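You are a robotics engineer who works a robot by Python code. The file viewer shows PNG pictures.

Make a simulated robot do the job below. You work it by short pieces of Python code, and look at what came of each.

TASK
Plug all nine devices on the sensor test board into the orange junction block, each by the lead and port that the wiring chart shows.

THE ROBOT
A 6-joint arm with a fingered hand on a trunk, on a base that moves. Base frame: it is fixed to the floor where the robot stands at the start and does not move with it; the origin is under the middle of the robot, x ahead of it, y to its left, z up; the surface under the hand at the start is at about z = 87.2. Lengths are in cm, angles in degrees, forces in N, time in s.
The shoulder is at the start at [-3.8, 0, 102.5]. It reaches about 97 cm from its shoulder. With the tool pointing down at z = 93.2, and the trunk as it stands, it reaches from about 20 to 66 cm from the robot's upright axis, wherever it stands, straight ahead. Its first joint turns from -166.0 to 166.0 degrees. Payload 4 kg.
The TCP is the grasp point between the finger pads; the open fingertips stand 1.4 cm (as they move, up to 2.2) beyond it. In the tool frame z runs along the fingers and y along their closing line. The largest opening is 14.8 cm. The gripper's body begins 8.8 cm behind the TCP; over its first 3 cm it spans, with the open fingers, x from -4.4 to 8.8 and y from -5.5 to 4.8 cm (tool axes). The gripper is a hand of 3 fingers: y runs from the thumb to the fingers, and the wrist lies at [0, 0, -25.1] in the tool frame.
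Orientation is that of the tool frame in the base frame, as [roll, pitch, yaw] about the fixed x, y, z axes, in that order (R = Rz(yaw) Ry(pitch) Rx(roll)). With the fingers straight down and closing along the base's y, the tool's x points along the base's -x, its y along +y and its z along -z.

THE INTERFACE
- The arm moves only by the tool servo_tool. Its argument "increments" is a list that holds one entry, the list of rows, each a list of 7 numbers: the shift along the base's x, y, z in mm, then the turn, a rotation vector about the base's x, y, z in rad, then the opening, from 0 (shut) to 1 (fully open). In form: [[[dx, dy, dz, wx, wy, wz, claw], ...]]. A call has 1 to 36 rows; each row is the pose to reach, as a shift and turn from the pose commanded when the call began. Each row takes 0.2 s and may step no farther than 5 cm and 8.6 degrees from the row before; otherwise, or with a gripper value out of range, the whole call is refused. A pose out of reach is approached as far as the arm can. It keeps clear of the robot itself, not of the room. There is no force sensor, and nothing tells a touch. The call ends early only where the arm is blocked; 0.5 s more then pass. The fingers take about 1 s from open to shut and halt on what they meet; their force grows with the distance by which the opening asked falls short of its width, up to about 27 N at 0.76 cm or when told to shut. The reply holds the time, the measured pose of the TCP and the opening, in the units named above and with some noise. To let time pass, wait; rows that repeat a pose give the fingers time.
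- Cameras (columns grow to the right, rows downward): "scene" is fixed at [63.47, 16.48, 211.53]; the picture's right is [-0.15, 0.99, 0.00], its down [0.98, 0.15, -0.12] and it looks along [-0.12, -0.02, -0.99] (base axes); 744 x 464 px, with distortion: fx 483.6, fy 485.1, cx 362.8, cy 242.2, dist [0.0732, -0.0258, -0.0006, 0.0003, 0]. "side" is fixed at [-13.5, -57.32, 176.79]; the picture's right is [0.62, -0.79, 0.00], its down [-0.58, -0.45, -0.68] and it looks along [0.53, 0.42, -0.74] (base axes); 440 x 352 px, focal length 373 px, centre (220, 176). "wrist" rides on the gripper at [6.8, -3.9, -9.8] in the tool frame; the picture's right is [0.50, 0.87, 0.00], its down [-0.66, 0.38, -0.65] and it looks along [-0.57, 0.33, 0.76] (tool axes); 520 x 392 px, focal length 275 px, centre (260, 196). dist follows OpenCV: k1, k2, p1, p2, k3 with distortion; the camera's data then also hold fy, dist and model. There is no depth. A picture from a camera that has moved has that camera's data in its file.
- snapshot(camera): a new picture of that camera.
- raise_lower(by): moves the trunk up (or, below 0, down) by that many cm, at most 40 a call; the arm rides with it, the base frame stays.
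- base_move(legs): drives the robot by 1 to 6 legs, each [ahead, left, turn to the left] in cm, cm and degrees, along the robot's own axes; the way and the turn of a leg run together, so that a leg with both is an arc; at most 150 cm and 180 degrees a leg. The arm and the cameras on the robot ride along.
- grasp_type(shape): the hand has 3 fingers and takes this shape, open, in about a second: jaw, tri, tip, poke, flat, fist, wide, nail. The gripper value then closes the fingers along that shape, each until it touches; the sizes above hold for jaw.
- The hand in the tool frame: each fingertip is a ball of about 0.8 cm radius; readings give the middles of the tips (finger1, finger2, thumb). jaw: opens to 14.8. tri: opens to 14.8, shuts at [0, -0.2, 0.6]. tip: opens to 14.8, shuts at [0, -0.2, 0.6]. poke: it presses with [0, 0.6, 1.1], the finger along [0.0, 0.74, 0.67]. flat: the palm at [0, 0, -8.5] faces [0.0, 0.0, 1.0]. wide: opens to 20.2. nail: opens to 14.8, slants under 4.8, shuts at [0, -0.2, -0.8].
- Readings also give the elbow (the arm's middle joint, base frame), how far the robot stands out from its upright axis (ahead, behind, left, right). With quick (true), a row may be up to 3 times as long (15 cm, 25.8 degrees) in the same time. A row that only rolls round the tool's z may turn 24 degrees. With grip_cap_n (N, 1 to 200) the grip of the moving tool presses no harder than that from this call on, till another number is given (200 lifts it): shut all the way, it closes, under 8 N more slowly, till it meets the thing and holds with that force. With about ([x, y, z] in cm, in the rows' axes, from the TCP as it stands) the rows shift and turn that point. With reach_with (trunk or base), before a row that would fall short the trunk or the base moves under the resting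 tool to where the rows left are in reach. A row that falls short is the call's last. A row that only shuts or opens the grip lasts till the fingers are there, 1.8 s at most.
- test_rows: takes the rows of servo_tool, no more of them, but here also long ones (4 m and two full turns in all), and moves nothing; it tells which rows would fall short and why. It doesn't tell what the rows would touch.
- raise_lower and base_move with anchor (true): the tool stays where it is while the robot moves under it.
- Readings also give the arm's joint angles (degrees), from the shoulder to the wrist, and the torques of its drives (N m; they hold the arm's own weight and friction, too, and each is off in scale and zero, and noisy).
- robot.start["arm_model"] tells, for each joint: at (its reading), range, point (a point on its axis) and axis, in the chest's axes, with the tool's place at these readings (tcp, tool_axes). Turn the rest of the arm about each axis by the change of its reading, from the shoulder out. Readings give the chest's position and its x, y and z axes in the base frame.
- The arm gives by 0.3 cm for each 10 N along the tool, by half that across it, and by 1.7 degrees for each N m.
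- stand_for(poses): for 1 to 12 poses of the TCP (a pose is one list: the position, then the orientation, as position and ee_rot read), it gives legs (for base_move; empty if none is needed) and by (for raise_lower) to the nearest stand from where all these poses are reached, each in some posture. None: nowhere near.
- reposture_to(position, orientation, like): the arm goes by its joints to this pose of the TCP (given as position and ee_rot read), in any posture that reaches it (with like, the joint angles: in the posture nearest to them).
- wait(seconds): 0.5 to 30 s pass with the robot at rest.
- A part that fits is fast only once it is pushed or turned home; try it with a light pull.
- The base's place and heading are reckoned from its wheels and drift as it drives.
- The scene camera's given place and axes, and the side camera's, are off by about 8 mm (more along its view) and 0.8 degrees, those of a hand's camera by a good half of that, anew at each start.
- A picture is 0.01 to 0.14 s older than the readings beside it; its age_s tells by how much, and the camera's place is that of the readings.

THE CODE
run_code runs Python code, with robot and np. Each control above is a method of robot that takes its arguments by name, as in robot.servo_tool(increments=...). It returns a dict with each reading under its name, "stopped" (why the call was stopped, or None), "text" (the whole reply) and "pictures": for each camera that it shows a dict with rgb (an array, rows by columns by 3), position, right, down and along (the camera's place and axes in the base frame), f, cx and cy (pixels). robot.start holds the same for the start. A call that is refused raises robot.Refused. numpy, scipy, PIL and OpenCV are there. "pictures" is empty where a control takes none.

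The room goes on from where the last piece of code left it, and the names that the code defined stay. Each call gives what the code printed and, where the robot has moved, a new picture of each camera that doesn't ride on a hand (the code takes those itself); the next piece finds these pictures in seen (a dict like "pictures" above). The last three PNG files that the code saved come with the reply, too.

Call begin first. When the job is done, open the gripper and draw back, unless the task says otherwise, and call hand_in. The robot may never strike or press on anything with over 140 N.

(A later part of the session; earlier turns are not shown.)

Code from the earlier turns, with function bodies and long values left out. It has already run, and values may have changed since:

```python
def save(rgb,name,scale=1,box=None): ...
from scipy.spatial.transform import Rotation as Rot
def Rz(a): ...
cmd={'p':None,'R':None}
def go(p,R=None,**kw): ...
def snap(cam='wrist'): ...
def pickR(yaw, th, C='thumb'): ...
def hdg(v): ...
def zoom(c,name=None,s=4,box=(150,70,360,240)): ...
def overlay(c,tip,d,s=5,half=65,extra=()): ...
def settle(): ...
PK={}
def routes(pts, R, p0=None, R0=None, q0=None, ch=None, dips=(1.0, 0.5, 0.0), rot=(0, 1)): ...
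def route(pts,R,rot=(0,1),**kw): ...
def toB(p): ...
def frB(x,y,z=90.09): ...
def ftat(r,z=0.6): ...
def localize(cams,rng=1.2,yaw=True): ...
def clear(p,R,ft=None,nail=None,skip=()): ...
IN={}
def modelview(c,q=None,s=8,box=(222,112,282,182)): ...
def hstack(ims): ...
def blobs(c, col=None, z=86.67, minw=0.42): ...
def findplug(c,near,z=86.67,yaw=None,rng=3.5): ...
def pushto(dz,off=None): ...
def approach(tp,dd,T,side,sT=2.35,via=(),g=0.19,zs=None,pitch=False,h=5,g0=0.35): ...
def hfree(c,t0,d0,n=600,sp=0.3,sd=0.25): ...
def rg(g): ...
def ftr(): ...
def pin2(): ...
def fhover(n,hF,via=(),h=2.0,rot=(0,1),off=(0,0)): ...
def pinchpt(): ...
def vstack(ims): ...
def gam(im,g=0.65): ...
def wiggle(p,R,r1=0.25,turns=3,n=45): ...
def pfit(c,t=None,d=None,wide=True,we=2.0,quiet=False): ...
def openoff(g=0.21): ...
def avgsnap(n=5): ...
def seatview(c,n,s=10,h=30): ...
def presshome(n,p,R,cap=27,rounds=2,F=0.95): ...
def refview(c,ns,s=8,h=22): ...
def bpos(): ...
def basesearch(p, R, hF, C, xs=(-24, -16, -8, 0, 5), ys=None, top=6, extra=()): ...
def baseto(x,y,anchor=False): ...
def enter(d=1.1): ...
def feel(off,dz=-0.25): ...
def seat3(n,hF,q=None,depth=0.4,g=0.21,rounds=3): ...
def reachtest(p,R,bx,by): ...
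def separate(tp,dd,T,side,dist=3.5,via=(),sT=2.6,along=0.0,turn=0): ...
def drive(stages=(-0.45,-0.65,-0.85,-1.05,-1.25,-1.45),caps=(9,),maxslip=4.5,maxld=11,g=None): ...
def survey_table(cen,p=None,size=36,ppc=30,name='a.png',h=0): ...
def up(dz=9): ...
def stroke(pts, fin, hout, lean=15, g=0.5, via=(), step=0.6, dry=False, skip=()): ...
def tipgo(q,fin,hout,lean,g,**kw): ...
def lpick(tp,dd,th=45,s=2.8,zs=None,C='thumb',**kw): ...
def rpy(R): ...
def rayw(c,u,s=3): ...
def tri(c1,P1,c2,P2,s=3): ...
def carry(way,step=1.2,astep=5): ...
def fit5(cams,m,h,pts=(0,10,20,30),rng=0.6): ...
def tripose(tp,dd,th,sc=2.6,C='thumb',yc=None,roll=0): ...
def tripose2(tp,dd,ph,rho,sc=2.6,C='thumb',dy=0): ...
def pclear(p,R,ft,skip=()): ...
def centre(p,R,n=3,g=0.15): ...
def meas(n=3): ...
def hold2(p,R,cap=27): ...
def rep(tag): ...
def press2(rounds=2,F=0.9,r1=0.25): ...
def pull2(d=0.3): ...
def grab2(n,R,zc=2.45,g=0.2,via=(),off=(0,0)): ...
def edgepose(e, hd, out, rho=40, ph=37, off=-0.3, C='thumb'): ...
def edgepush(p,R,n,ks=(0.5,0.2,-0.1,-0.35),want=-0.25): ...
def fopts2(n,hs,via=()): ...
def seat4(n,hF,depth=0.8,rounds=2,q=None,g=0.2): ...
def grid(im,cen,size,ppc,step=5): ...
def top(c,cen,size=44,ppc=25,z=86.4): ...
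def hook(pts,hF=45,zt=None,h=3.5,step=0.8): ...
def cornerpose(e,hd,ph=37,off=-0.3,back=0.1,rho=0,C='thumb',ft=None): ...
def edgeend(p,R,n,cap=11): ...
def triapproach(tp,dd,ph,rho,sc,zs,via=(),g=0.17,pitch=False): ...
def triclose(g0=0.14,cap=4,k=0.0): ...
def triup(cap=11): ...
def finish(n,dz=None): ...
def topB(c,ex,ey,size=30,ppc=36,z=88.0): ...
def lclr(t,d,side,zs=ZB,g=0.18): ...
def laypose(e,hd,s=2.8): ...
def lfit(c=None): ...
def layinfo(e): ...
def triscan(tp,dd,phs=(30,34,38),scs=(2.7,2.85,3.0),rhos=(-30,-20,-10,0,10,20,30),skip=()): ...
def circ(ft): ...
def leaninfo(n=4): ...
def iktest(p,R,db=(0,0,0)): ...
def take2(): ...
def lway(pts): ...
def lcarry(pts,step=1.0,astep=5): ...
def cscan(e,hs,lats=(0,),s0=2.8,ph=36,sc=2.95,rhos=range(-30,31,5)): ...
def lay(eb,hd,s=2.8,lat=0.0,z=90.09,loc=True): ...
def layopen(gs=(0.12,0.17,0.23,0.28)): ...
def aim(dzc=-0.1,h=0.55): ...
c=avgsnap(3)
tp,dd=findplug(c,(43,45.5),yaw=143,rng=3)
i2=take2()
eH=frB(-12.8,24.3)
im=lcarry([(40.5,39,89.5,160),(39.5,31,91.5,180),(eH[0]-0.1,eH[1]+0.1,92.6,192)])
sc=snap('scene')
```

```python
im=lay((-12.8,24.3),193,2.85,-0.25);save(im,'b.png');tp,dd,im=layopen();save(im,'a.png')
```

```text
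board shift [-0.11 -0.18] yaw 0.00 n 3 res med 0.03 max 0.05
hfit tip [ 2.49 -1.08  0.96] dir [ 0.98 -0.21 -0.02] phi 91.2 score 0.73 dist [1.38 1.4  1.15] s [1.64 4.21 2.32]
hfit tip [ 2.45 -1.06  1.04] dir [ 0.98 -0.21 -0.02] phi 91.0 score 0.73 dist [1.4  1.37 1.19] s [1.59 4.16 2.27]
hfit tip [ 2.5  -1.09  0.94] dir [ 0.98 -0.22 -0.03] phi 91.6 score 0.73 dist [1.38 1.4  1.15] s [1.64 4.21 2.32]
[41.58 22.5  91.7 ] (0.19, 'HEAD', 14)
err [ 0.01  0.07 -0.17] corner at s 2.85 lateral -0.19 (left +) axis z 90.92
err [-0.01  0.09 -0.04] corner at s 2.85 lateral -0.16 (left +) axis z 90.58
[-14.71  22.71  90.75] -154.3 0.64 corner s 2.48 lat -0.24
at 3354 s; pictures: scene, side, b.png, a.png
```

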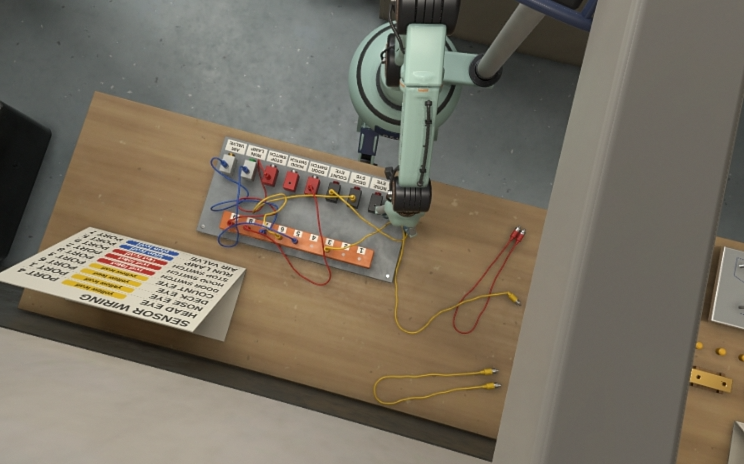

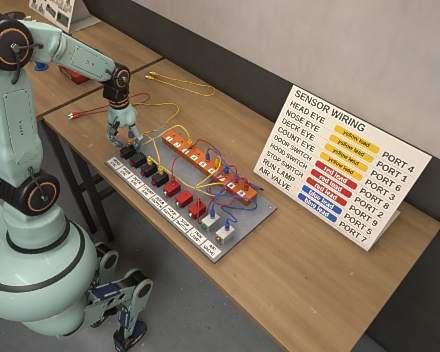

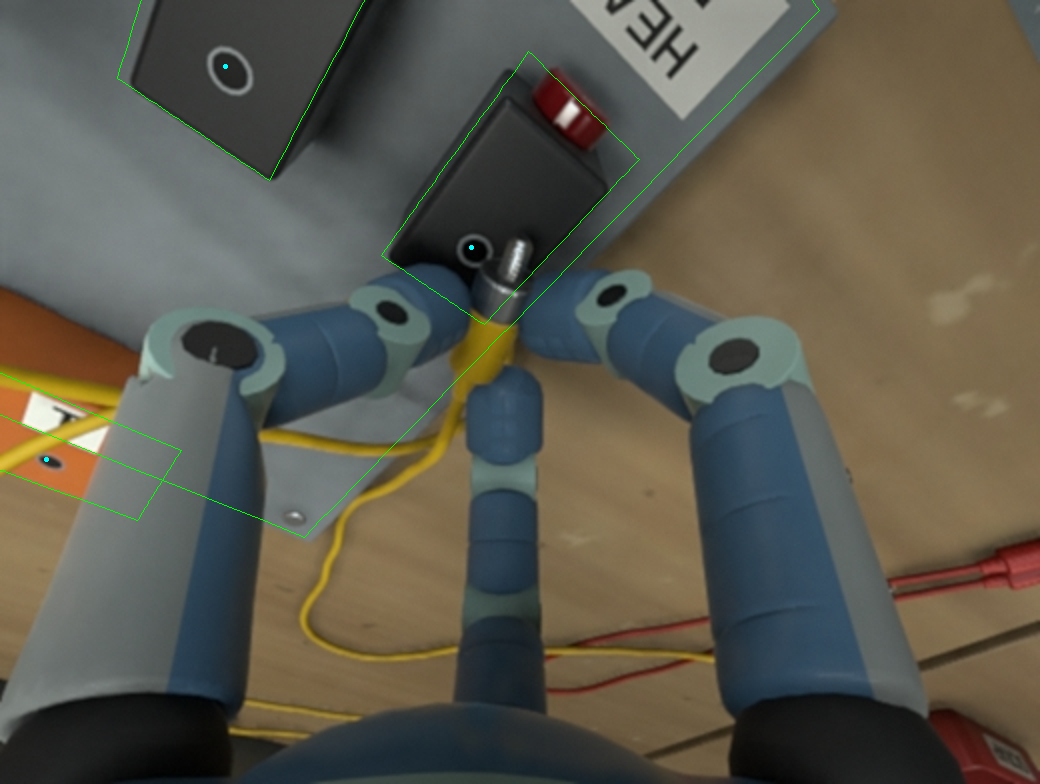

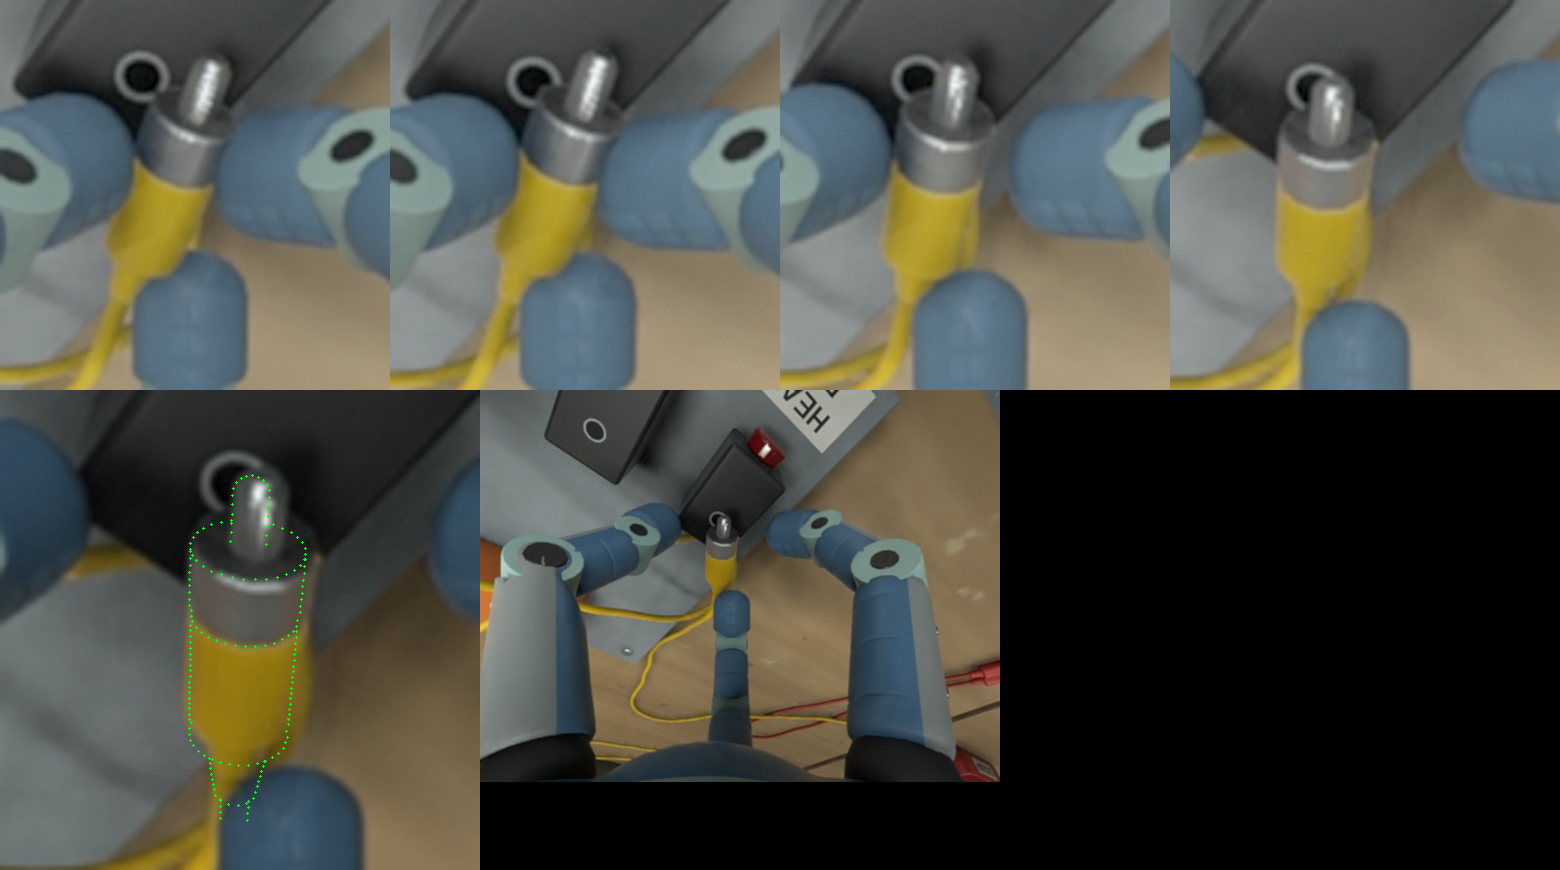

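```python
c1=avgsnap(3);go(cmd['p']+[0,0,3.5],step=1,hold=1);go(cmd['p']+[0,0,0.5],Rz(-50)@cmd['R'],g=0.45,hold=1);settle();c2=avgsnap(3);localize([c2],0.7,yaw=False)
t5,d5=fit5([c1,c2],tp-2.7*dd,hdg(dd),pts=(-25,-15,-5,0));print(toB(t5))
save(hstack([overlay(c1,t5,d5,s=4,half=60),overlay(c2,t5,d5,s=4,half=60),c2['rgb']]),'a.png')
```

```text
board shift [0.17 0.02] yaw 0.00 n 2 res med 0.01 max 0.01
fit5 [39.55 20.95 90.94] hdg -155.5 pitch -8.0 sc 0.75 mid z 90.57
[-14.97  22.63  90.94]
at 3358 s; pictures: scene, side, a.png
```

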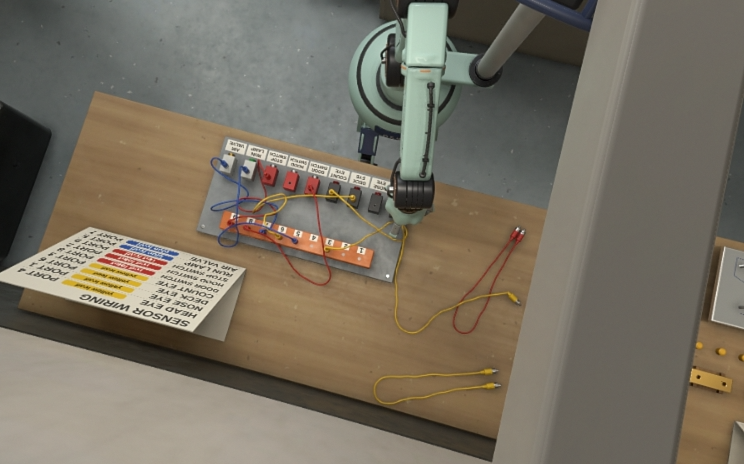

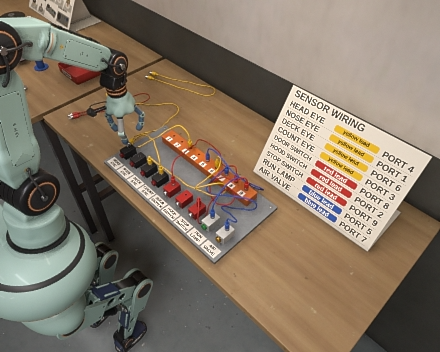

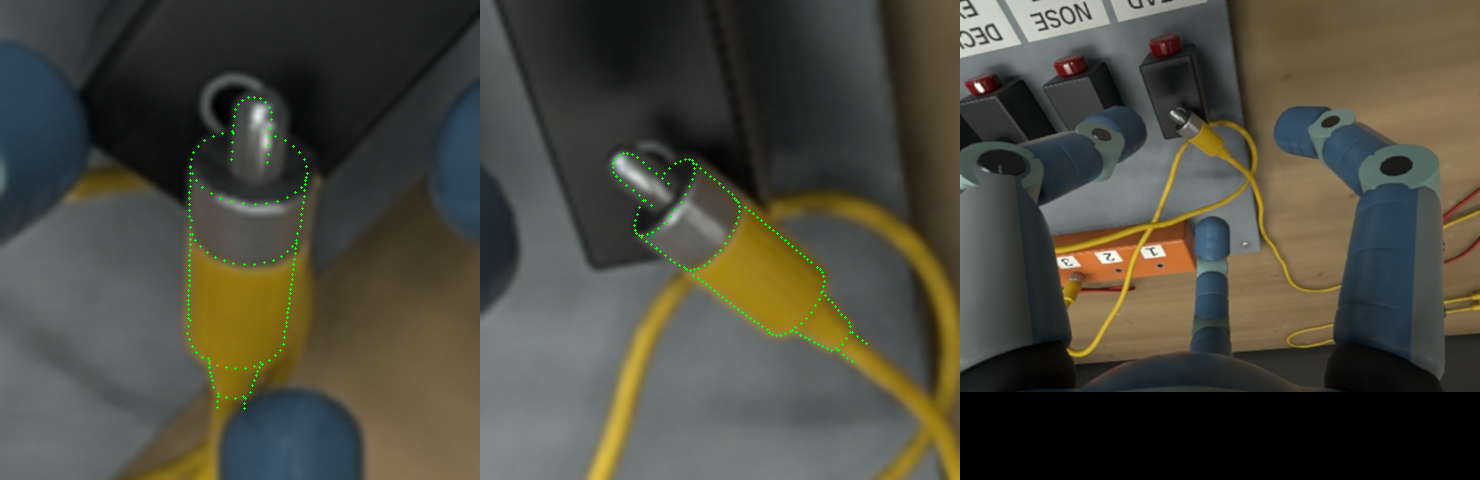

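```python
triscan(t5,d5,phs=(42,),scs=(2.8,))
def triapp2(tp,dd,ph,rho,sc,cams,via=(),g=0.17):
    nn=lambda dd:Rot.from_rotvec(dd*np.radians(rho)).apply(np.cross(np.cross(dd,[0,0,1.]),dd))
    p,R=tripose2(tp,dd,ph,rho,sc);route(list(via)+[p+4*nn(dd)],R,g=0.25,grip_cap_n=5);ims=[]
    for hh in (1.9,0.9):
        p,R=tripose2(tp,dd,ph,rho,sc);go(p+hh*nn(dd),R,g=g,hold=2,step=0.6);settle();c=avgsnap(3)
        pt=-np.degrees(np.arcsin(dd[2]));tp,dd=fit5(list(cams)+[c,c],tp-2.7*dd,hdg(dd),pts=(pt,),rng=0.3);p2,R2=tripose2(tp,dd,ph,rho,sc)
        print(hh,'off',p2-p,clear(p2,R2,ftat(rg(0.15))),clear(p2,R2,ftat(1.35)));ims.append(overlay(c,tp,dd,s=4,half=60))
    PK.update(tp=tp,dd=dd,C='thumb',p=p2,R=R2,n=nn(dd),low=c);go(p2+0.9*nn(dd),R2,step=0.3,hold=1);return hstack(ims+[c['rgb']])
p,R=tripose2(t5,d5,42,-10,2.8);via=[cmd['p']+[0,0,3]]
w,Q,d=routes(via+[p+[0,0,4]],R);print(d,Q[-1] if w else Q)
```

```text
42 2.8 [(-30, -0.16), (-20, -0.06), (-10, 0.02), (0, 0.09), (10, 0.01), (20, -0.09), (30, -0.22)]
-12.213183714980914 [ -8.8   30.94  87.7   -8.36 107.05 -17.64]
at 3358 s; pictures: none, as the robot has not moved
```

```python
im=triapp2(t5,d5,42,0,2.8,[c1,c2],via);save(im,'b.png')
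im=triclose();save(im,'a.png');print(pin2(),ftr())
```

```text
fit5 [39.4  21.08 91.11] hdg -155.4 pitch -10.0 sc 0.72 mid z 90.64
1.9 off [-0.15  0.13  0.06] (0.28, 'HEAD', 7) (-0.08, 'HEAD', 7)
fit5 [39.36 21.07 91.32] hdg -157.3 pitch -11.4 sc 0.79 mid z 90.78
0.9 off [-0.   -0.1   0.13] (0.23, 'HEAD', 7) (-0.08, 'HEAD', 7)
load [0.4 0.2] err [ 0.11  0.11 -0.08]
fit [ 0.   -1.37  2.94] s 3.06 off -0.69 skew 1 gap 2.37 F 1.12 phi 30 sc 0.73 [1.26 1.52 1.34]
[[1.07, 0.66, 0.52], [-1.29, 0.81, 0.7], [0.01, -1.34, 0.61]]
s 3.06 off -0.69 skew 1 gap 2.37 F 1.12 phi 30 [1.26 1.52 1.34]
at 3368 s; pictures: scene, side, b.png, a.png
```

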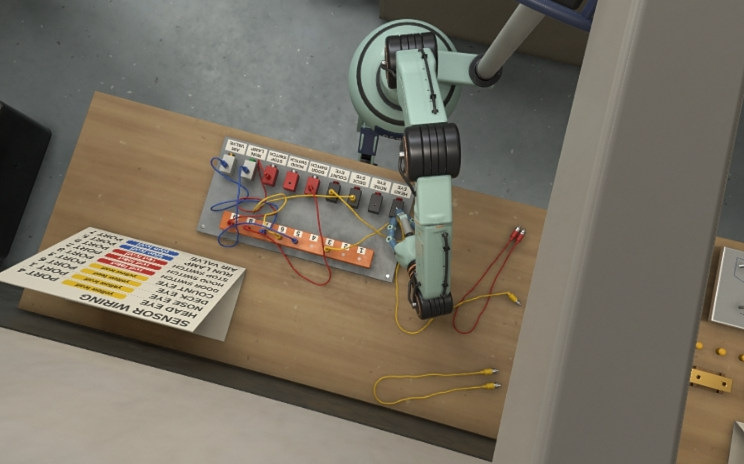

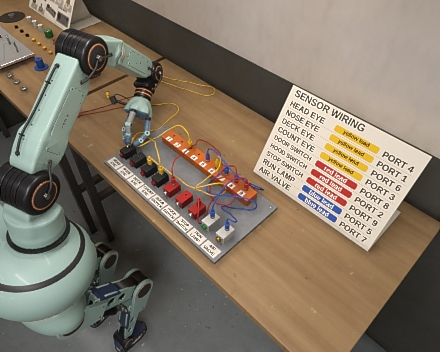

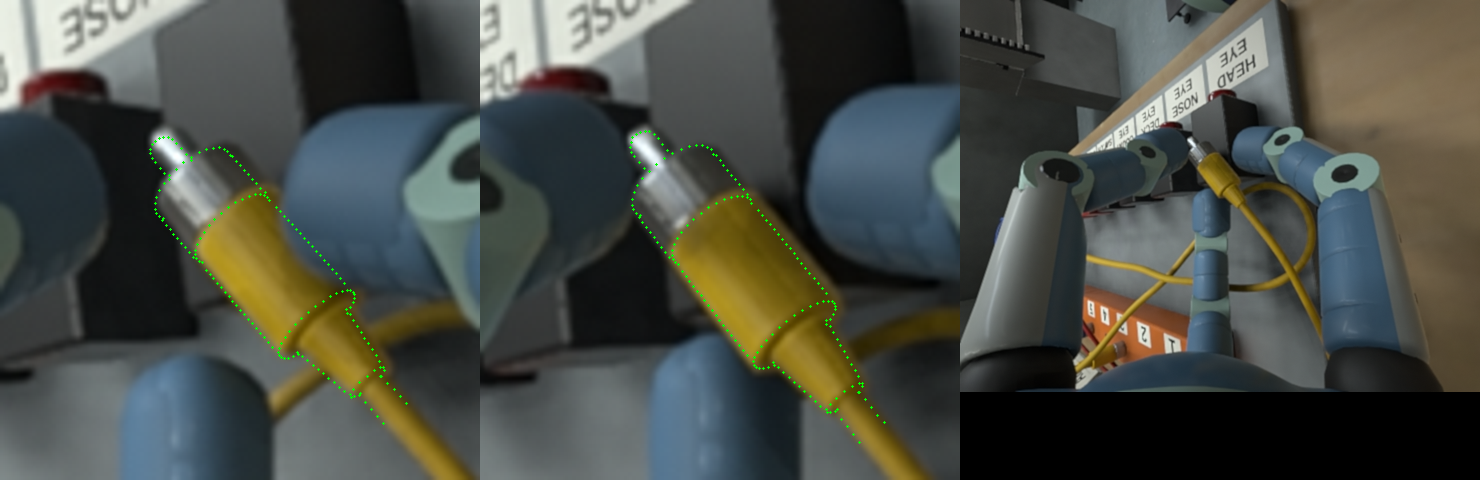

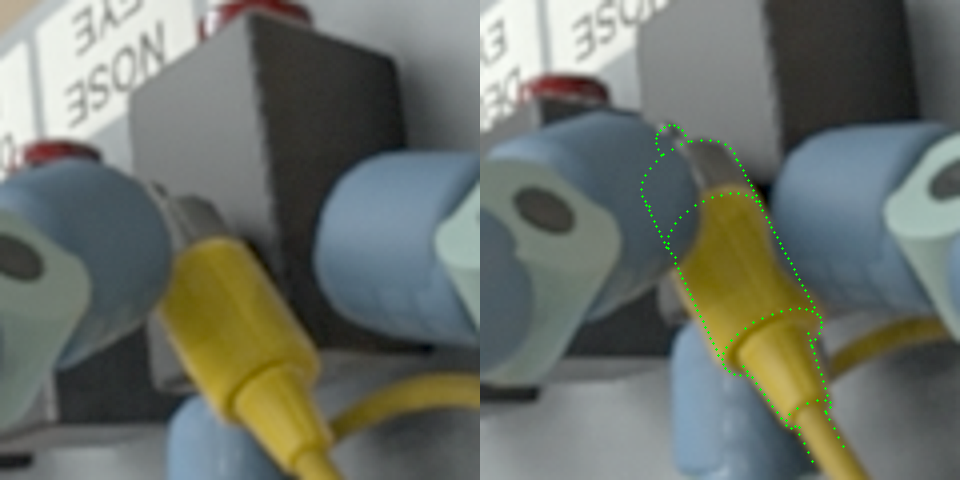

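```python
im=triup(cap=7);save(im,'a.png');print(pin2(),ftr())
via=[cmd['p']+[3,0,4],np.array([56,16,104.]),np.array([55,3,104.])]
fopts2('p4',(160,172,184,220,232,244,292),via)
```

```text
fit [ 0.04 -0.98  3.08] s 2.94 off -0.77 skew 1 gap 2.18 F 1.13 phi 20 sc 0.69 [1.26 1.37 1.28]
fit [ 0.1  -1.04  3.08] s 2.98 off -0.76 skew 2 gap 2.18 F 1.12 phi 21 sc 0.75 [1.26 1.37 1.28]
[[1.07, 0.66, 0.52], [-1.1, 0.82, 0.63], [0.05, -1.28, 0.59]]
s 2.98 off -0.76 skew 2 gap 2.18 F 1.12 phi 21 [1.26 1.37 1.28]
160 cam 96 (0.63, 'block') (0.5, 'p5', 9) (-0.01, 'p5', 9) (-43, array([ 24.,   0., 117.,   4.,  32.,  -6.]))
172 cam 108 (0.63, 'block') (0.44, 'p3', 3) (0.17, 'p3', 2) (-31, array([ 27.,   1., 117.,  15.,  32., -30.]))
184 cam 120 (0.63, 'block') (0.19, 'p3', 2) (-0.49, 'p3', 2) (-19, array([ 30.,   2., 116.,  24.,  36., -51.]))
220 cam 156 (0.63, 'block') (1.03, 'p3', 2) (0.44, 'p3', 1) (17, array([ 36.,   7., 108.,  34.,  51., -96.]))
232 cam 168 (0.63, 'block') (0.62, 'p5', 16) (0.57, 'p5', 16) (29, array([  36.,   10.,  105.,   33.,   57., -107.]))
244 cam 180 (0.63, 'block') (-0.09, 'p5', 17) (-0.25, 'p5', 16) (41, array([  37.,   13.,  101.,   32.,   63., -117.]))
292 cam -132 (0.63, 'block') (0.45, 'p5', 16) (0.43, 'p5', 16) (89, array([  33.,   22.,   84.,   21.,   81., -152.]))
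at 3371 s; pictures: scene, side, a.png
```

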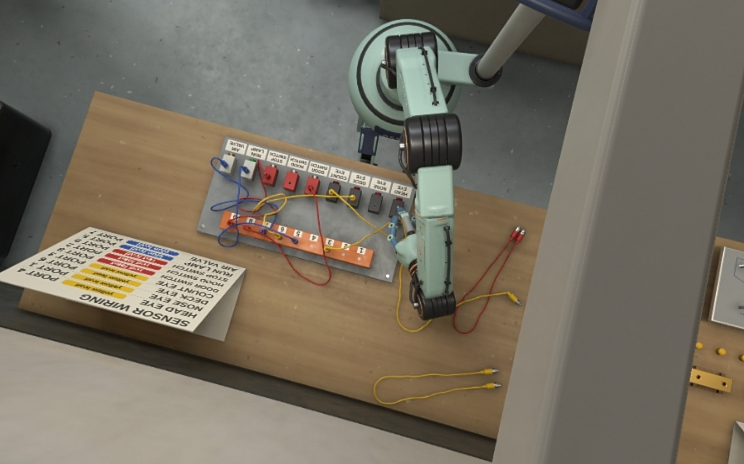

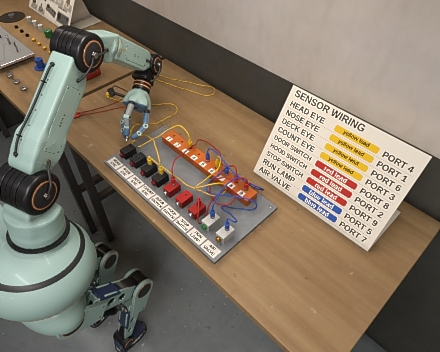

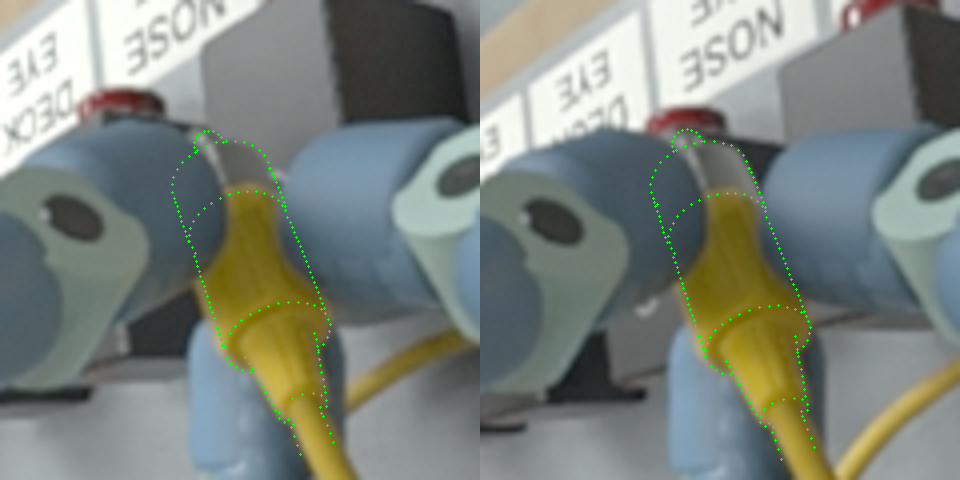

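```python
via=[cmd['p']+[3,0,4],np.array([57,16,103.]),np.array([56,3,103.])]
im=fhover('p4',227,via,h=3.4,rot=(0,0.6));save(im,'a.png');print(pin2(),ftr())
```

```text
fit [-0.02 -0.86  3.12] s 2.91 off -0.78 skew -0 gap 2.18 F 1.16 phi 17 sc 0.61 [1.26 1.37 1.28]
board shift [0.02 0.13] yaw 0.00 n 3 res med 0.05 max 0.08
socket [-0.01 -0.08  0.  ] 1.73
(0.64, 'plug p5', 16)
s 2.91 off -0.78 skew -0 gap 2.18 F 1.16 phi 17 [1.26 1.37 1.28]
at 3379 s; pictures: scene, side, a.png
```

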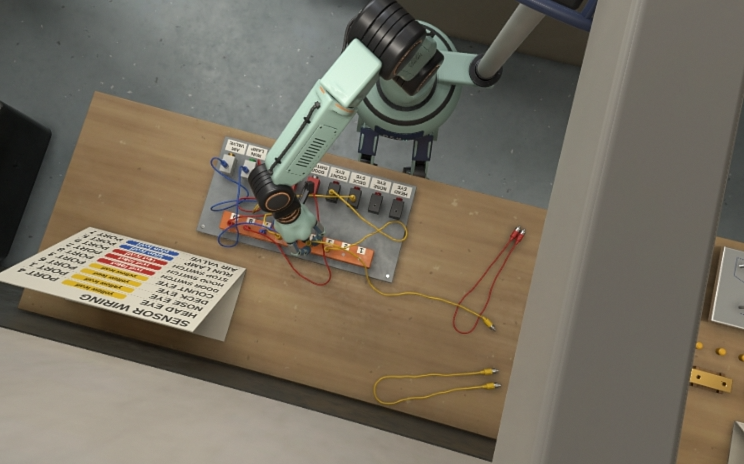

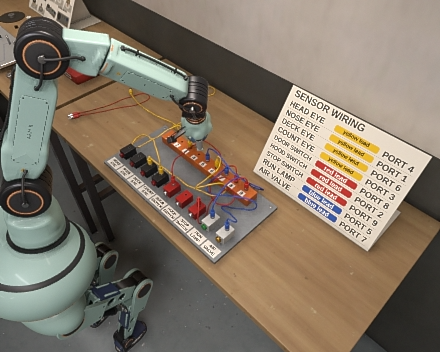

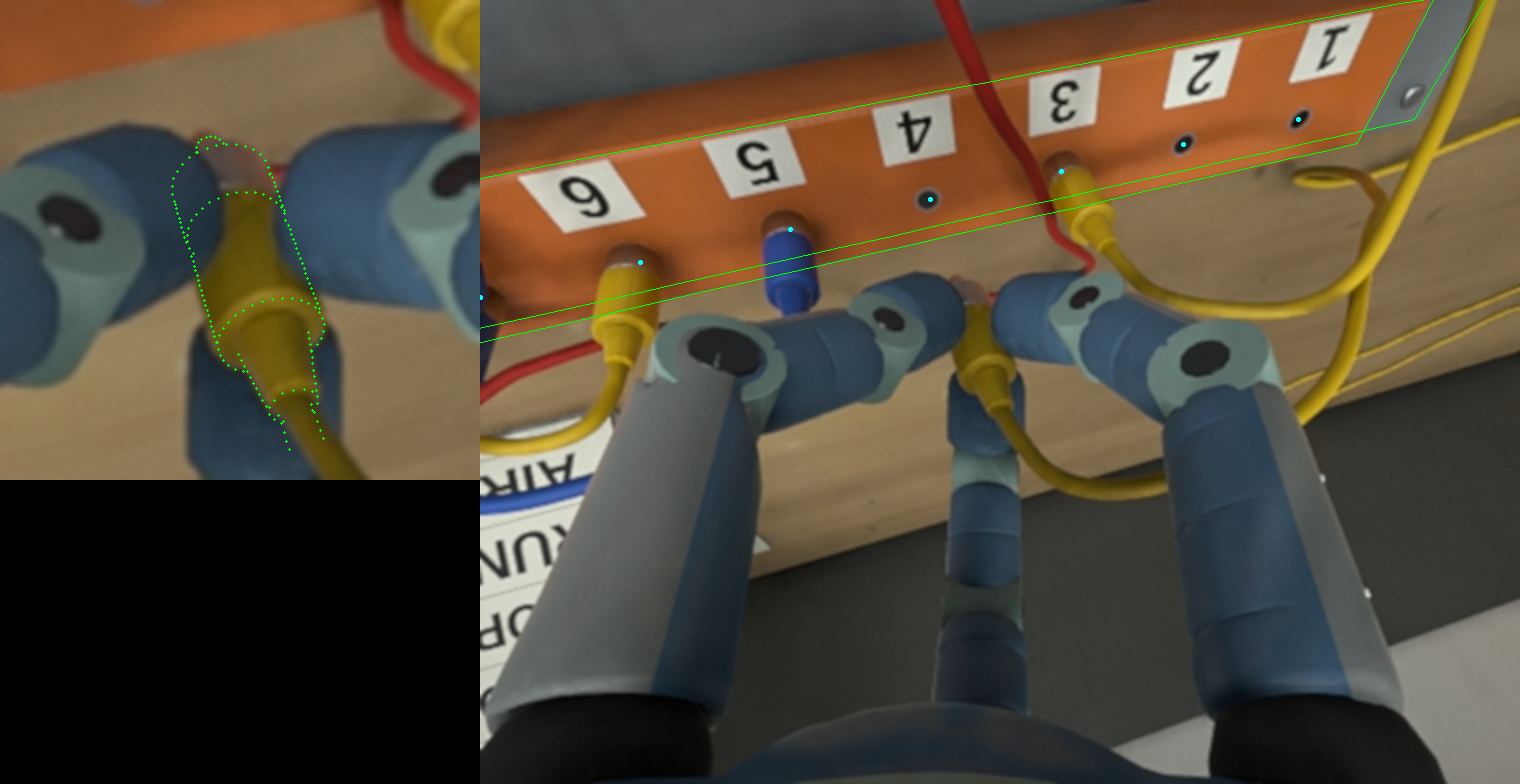

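```python
IN['qs']=IN['q'].copy();R=IN['R'];go(IN['q']-R@PK['htp']+[0,0,1.2],R,step=0.5,hold=2);settle();c=avgsnap(4)
i1=pfit(c);a=(PK['htp'].copy(),PK['hd'].copy());i2=hfree(c,*a,sp=0.15,sd=0.1);PK['htp'],PK['hd']=a
save(hstack([gam(i1),gam(i2),gam(zoom(c,s=6,box=(205,115,295,205)))]),'a.png')
```

```text
fit [ 0.01 -0.85  3.14] s 2.92 off -0.77 skew 0 gap 2.18 F 1.17 phi 17 sc 0.68 [1.26 1.37 1.28]
free fit [-0.01 -0.84  3.19] [ 0.03 -0.3   0.95] phi 17.4 score 0.68
at 3381 s; pictures: scene, side, a.png
```

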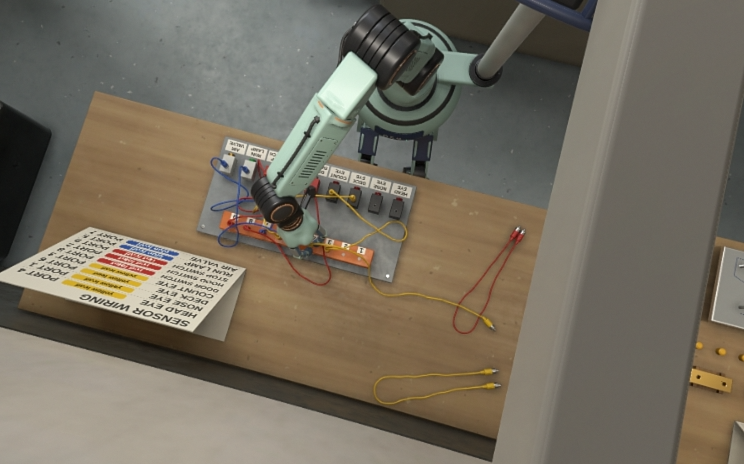

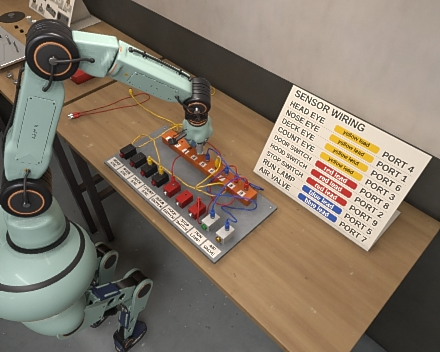

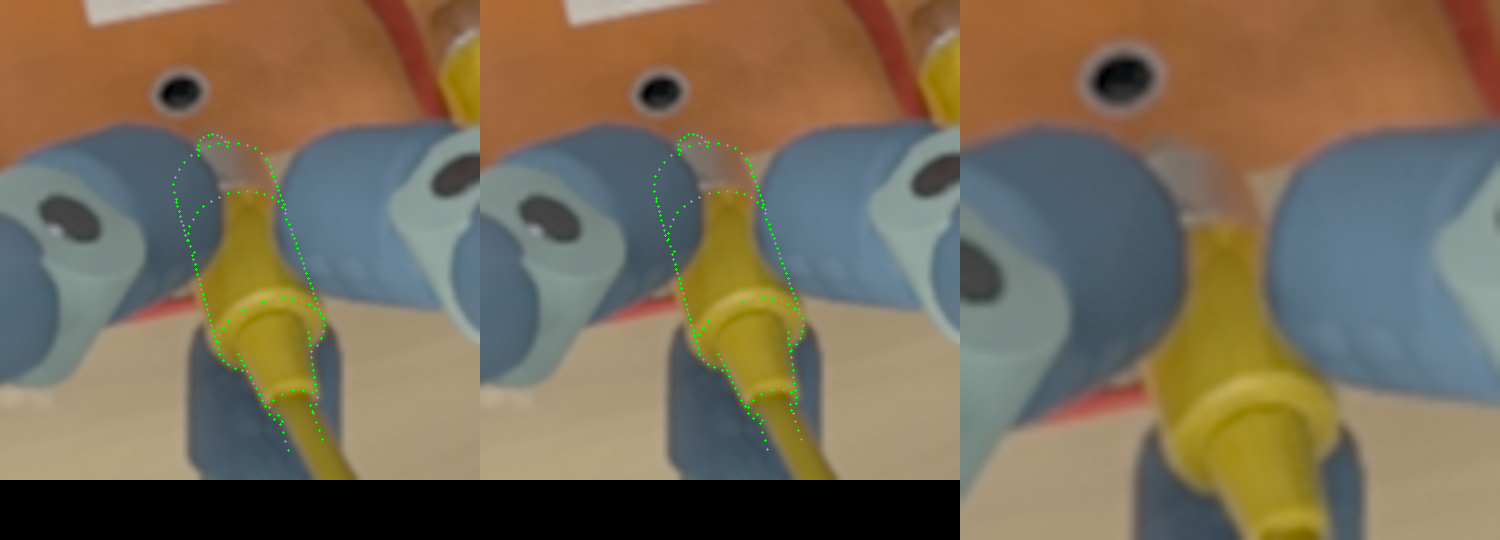

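```python
i1=aim(dzc=0.0);ld,c=feel((0,0),-0.3);save(vstack([i1,modelview(c,IN['qs'],s=6,box=(200,95,290,175))]),'a.png')
```

```text
err [-0.09  0.04 -0.08] ring [-0.12  0.1   0.    1.15]
off [0 0] load 3.4 depth 0.25 [-0.01  0.1 ] slip [1.4 1.6]
at 3385 s; pictures: scene, side, a.png
```

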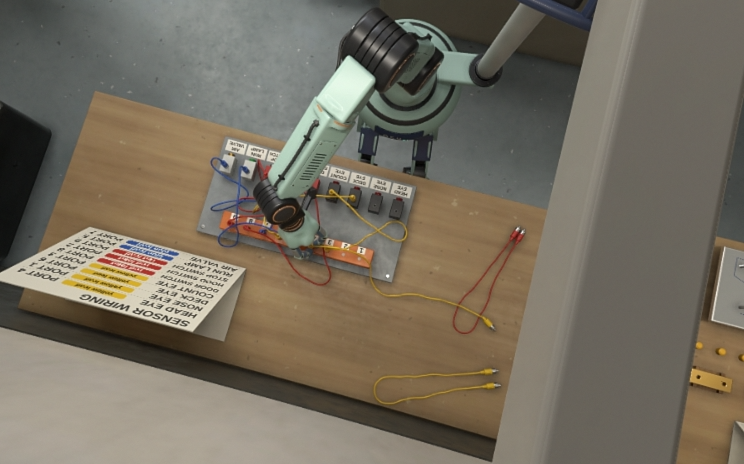

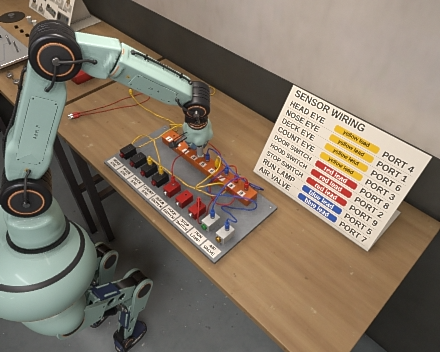

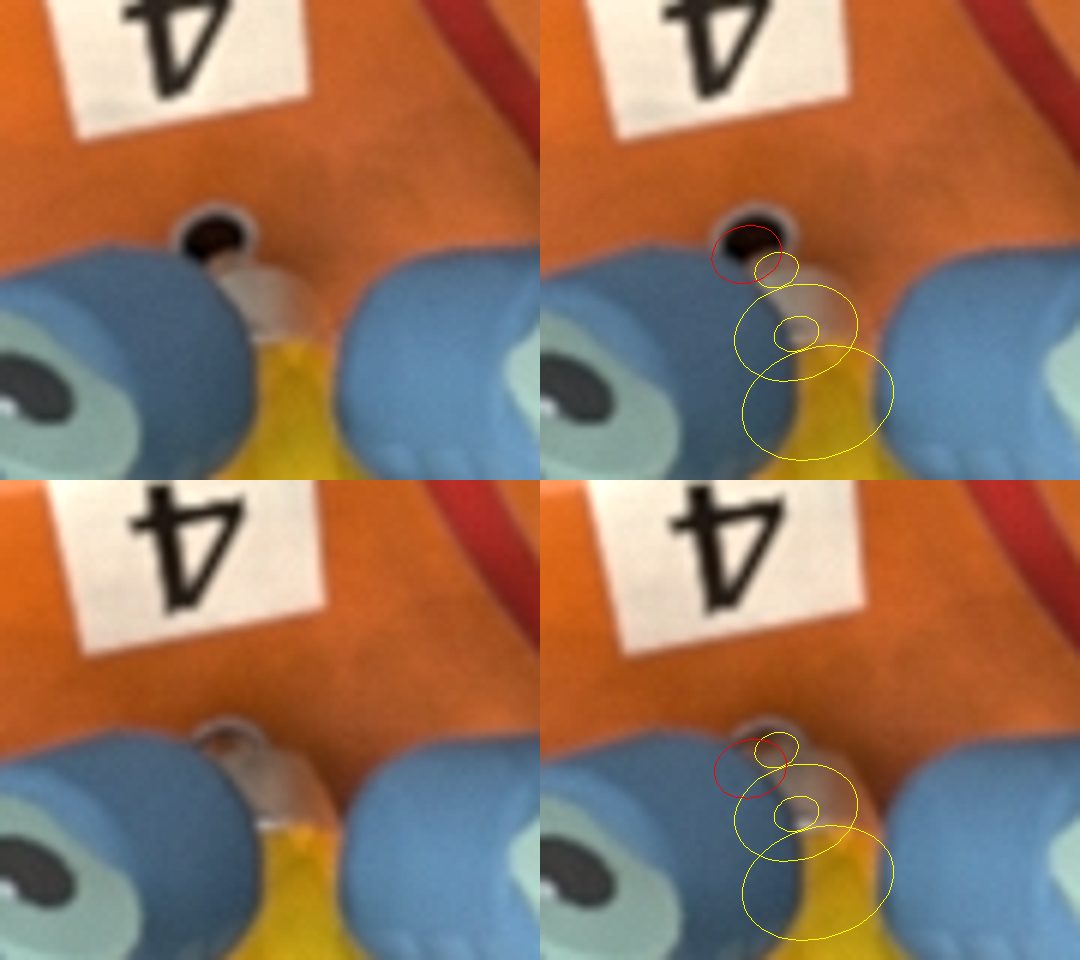

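```python
im=drive(stages=(-0.5,-0.7,-0.9,-1.1),caps=(11,),maxld=12,maxslip=5);save(im,'a.png');o=leaninfo()
```

```text
fit [ 0.04 -0.75  3.1 ] s 2.83 off -0.68 skew -0 gap 2.20 F 1.11 phi 17 sc 0.68 [1.26 1.36 1.14]
dz -0.50 depth 0.42 load 7.3 by load 0.28 [-0.02  0.12]
    slip [0.2 0.4] s 2.80 off -0.67 skew 1 gap 2.20 F 1.13 phi 16 [1.26 1.36 1.14] clr 0.68 tip [ 0.08  0.26 -0.29]
dz -0.70 depth 0.47 load 8.3 by load 0.45 [0.01 0.1 ]
    slip [0.4 0.4] s 2.79 off -0.67 skew 2 gap 2.20 F 1.12 phi 17 [1.26 1.36 1.14] clr 0.65 tip [ 0.05  0.25 -0.32]
dz -0.90 depth 0.54 load 12.6 by load 0.52 [-0.03  0.  ]
    slip [-0.2  1.2] s 2.85 off -0.56 skew 3 gap 2.06 F 1.16 phi 20 [1.07 1.36 1.14] clr 0.59 tip [-0.05  0.32 -0.38]
tripod centre - socket [ 0.18 -0.04  2.23] r 1.20 ring shift [-0.29 -0.32] 0.57 tool z [ 0.22  0.19 -0.95]
at 3388 s; pictures: scene, side, a.png
```

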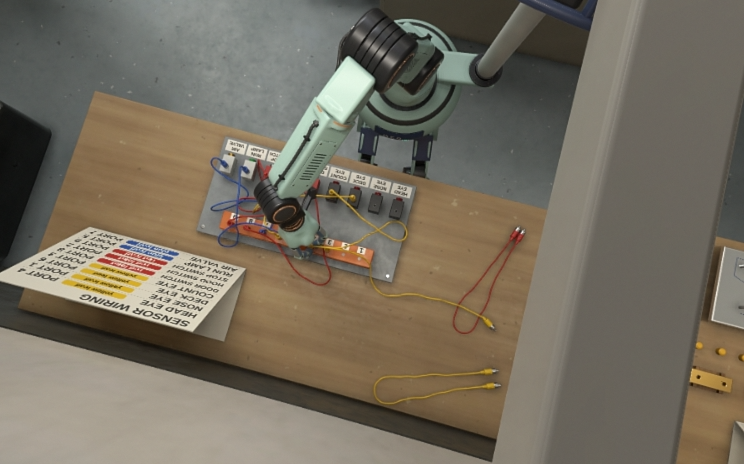

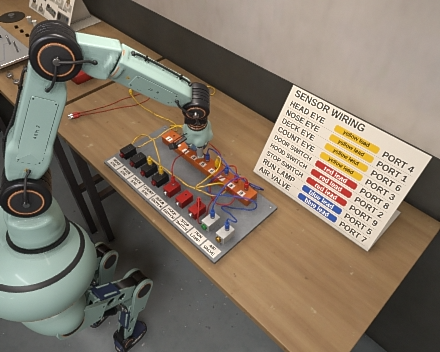

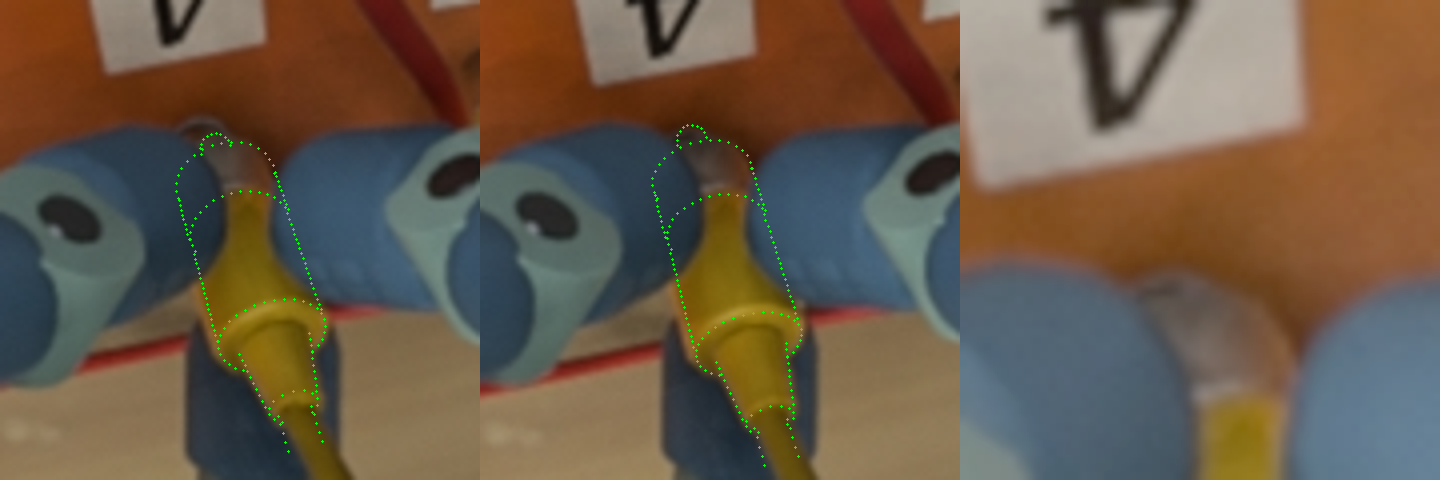

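```python
wiggle(cmd['p'].copy(),cmd['R'],r1=0.15,turns=2,n=20);pushto(-0.9);print(ftr())
im=drive(stages=(-1.1,-1.25),caps=(13,),maxld=14,maxslip=4);save(im,'a.png');o=leaninfo()
```

```text
dz -0.90 depth 0.72 load 5.4 by load 0.74 [-0.19  0.03]
[1.12 1.25 1.32]
fit [ 0.04 -0.75  3.08] s 2.81 off -0.67 skew 2 gap 2.01 F 1.21 phi 15 sc 0.67 [1.12 1.25 1.32]
dz -1.10 depth 0.85 load 9.1 by load 0.83 [-0.05  0.04]
    slip [0.2 0.6] s 2.86 off -0.55 skew 2 gap 1.93 F 1.14 phi 15 [0.98 1.25 1.17] clr 0.63 tip [ 0.06  0.19 -0.77]
dz -1.25 depth 0.89 load 8.8 by load 0.99 [-0.05  0.05]
    slip [0.4 0.6] s 2.71 off -0.59 skew -4 gap 1.93 F 1.13 phi 13 [0.98 1.25 1.17] clr 0.64 tip [ 0.32  0.04 -0.65]
tripod centre - socket [ 0.1  -0.04  1.86] r 1.14 ring shift [-0.25  0.28] 0.71 tool z [ 0.22  0.19 -0.95]
at 3396 s; pictures: scene, side, a.png
```

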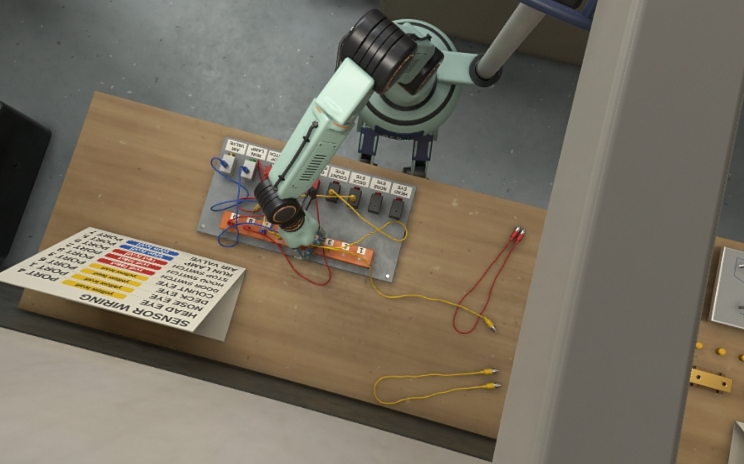

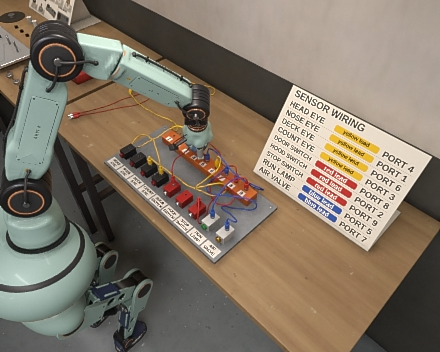

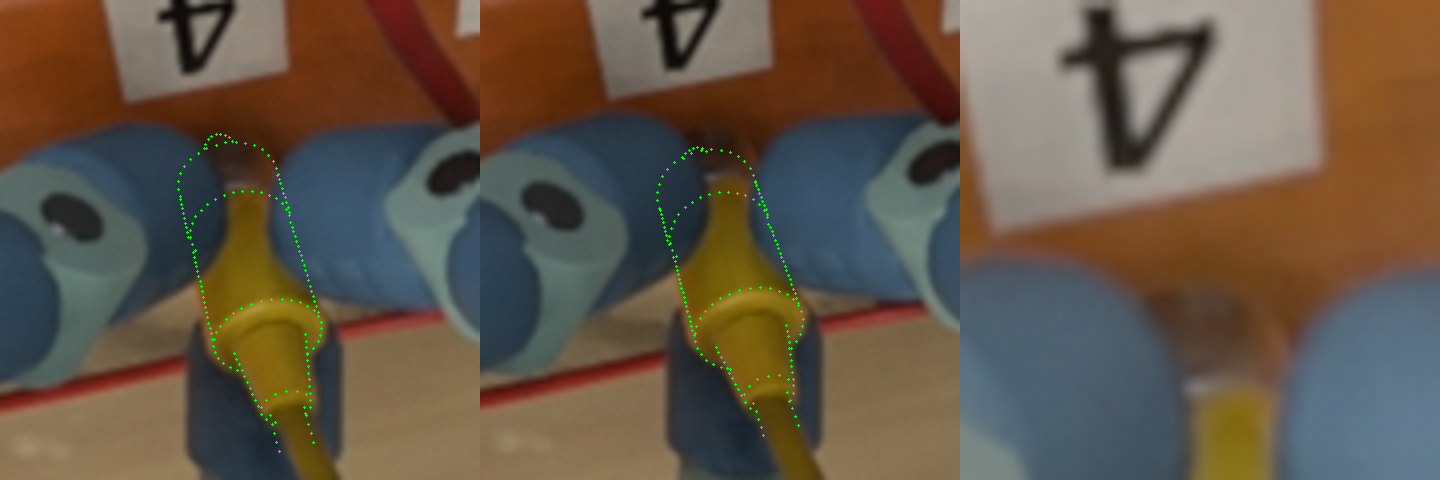

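```python
i1=openoff(0.18);i2=seat4('p4',232,depth=0.8,rounds=1,g=0.18);save(vstack([gam(i1),i2]),'a.png')
```

```text
p4 stand fit [-0.14  0.07  0.72  0.14  0.02] 0.71
(0.58, 'p5', 16) (1.08, 'block', 0)
radii [1.36 1.35 1.22] off [0.05 0.07]
radii [1.36 1.35 1.22] [1.07 1.33 1.12] err [-0.07  0.07 -0.27]
press 0.01 (18) | wig -0.01 (16) | free -0.02 (-3) | [1.07 1.28 1.12]
at 3417 s; pictures: scene, side, a.png
```

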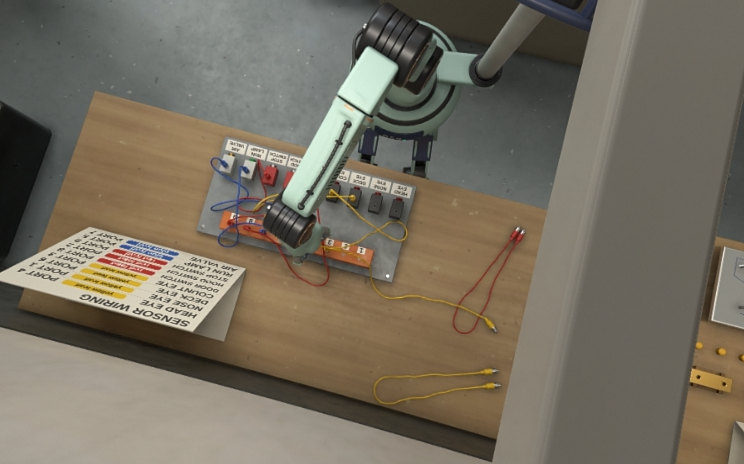

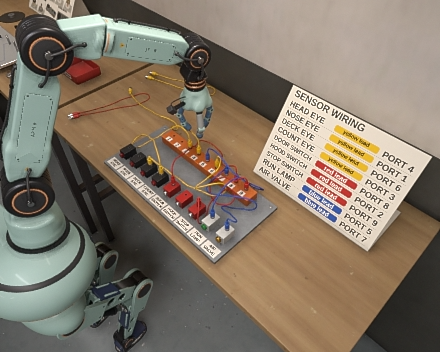

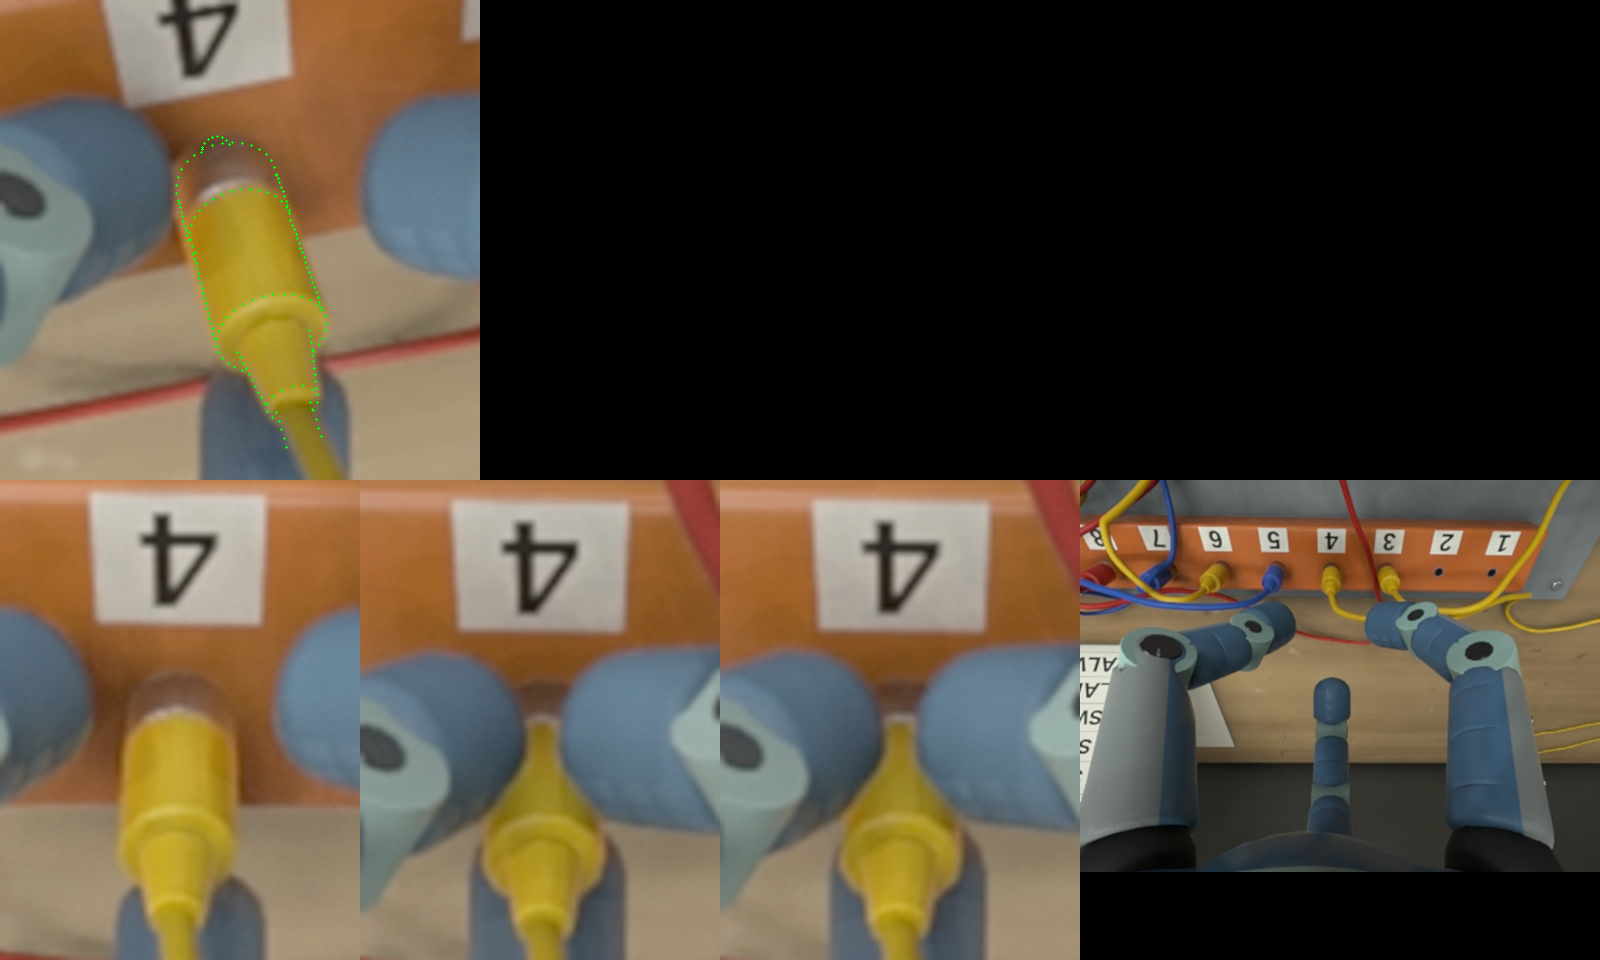

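```python
go(cmd['p']+[2,0,5],g=0.5);route([np.array([58,20,106.]),np.array([64,45,98.])],pickR(150,0),g=0.7);settle();c=avgsnap(3);sc=snap('scene')
save(c['rgb'],'a.png',2);save(top(sc,(58,28),size=56,ppc=18),'b.png');print([(b[0].round(1)) for b in blobs(c,None,86.67)])
```

```text
[array([81.2, 48.9, 86.7]), array([77.8, 48. , 86.7]), array([65.8, 47.9, 86.7])]
at 3423 s; pictures: scene, side, a.png, b.png
```

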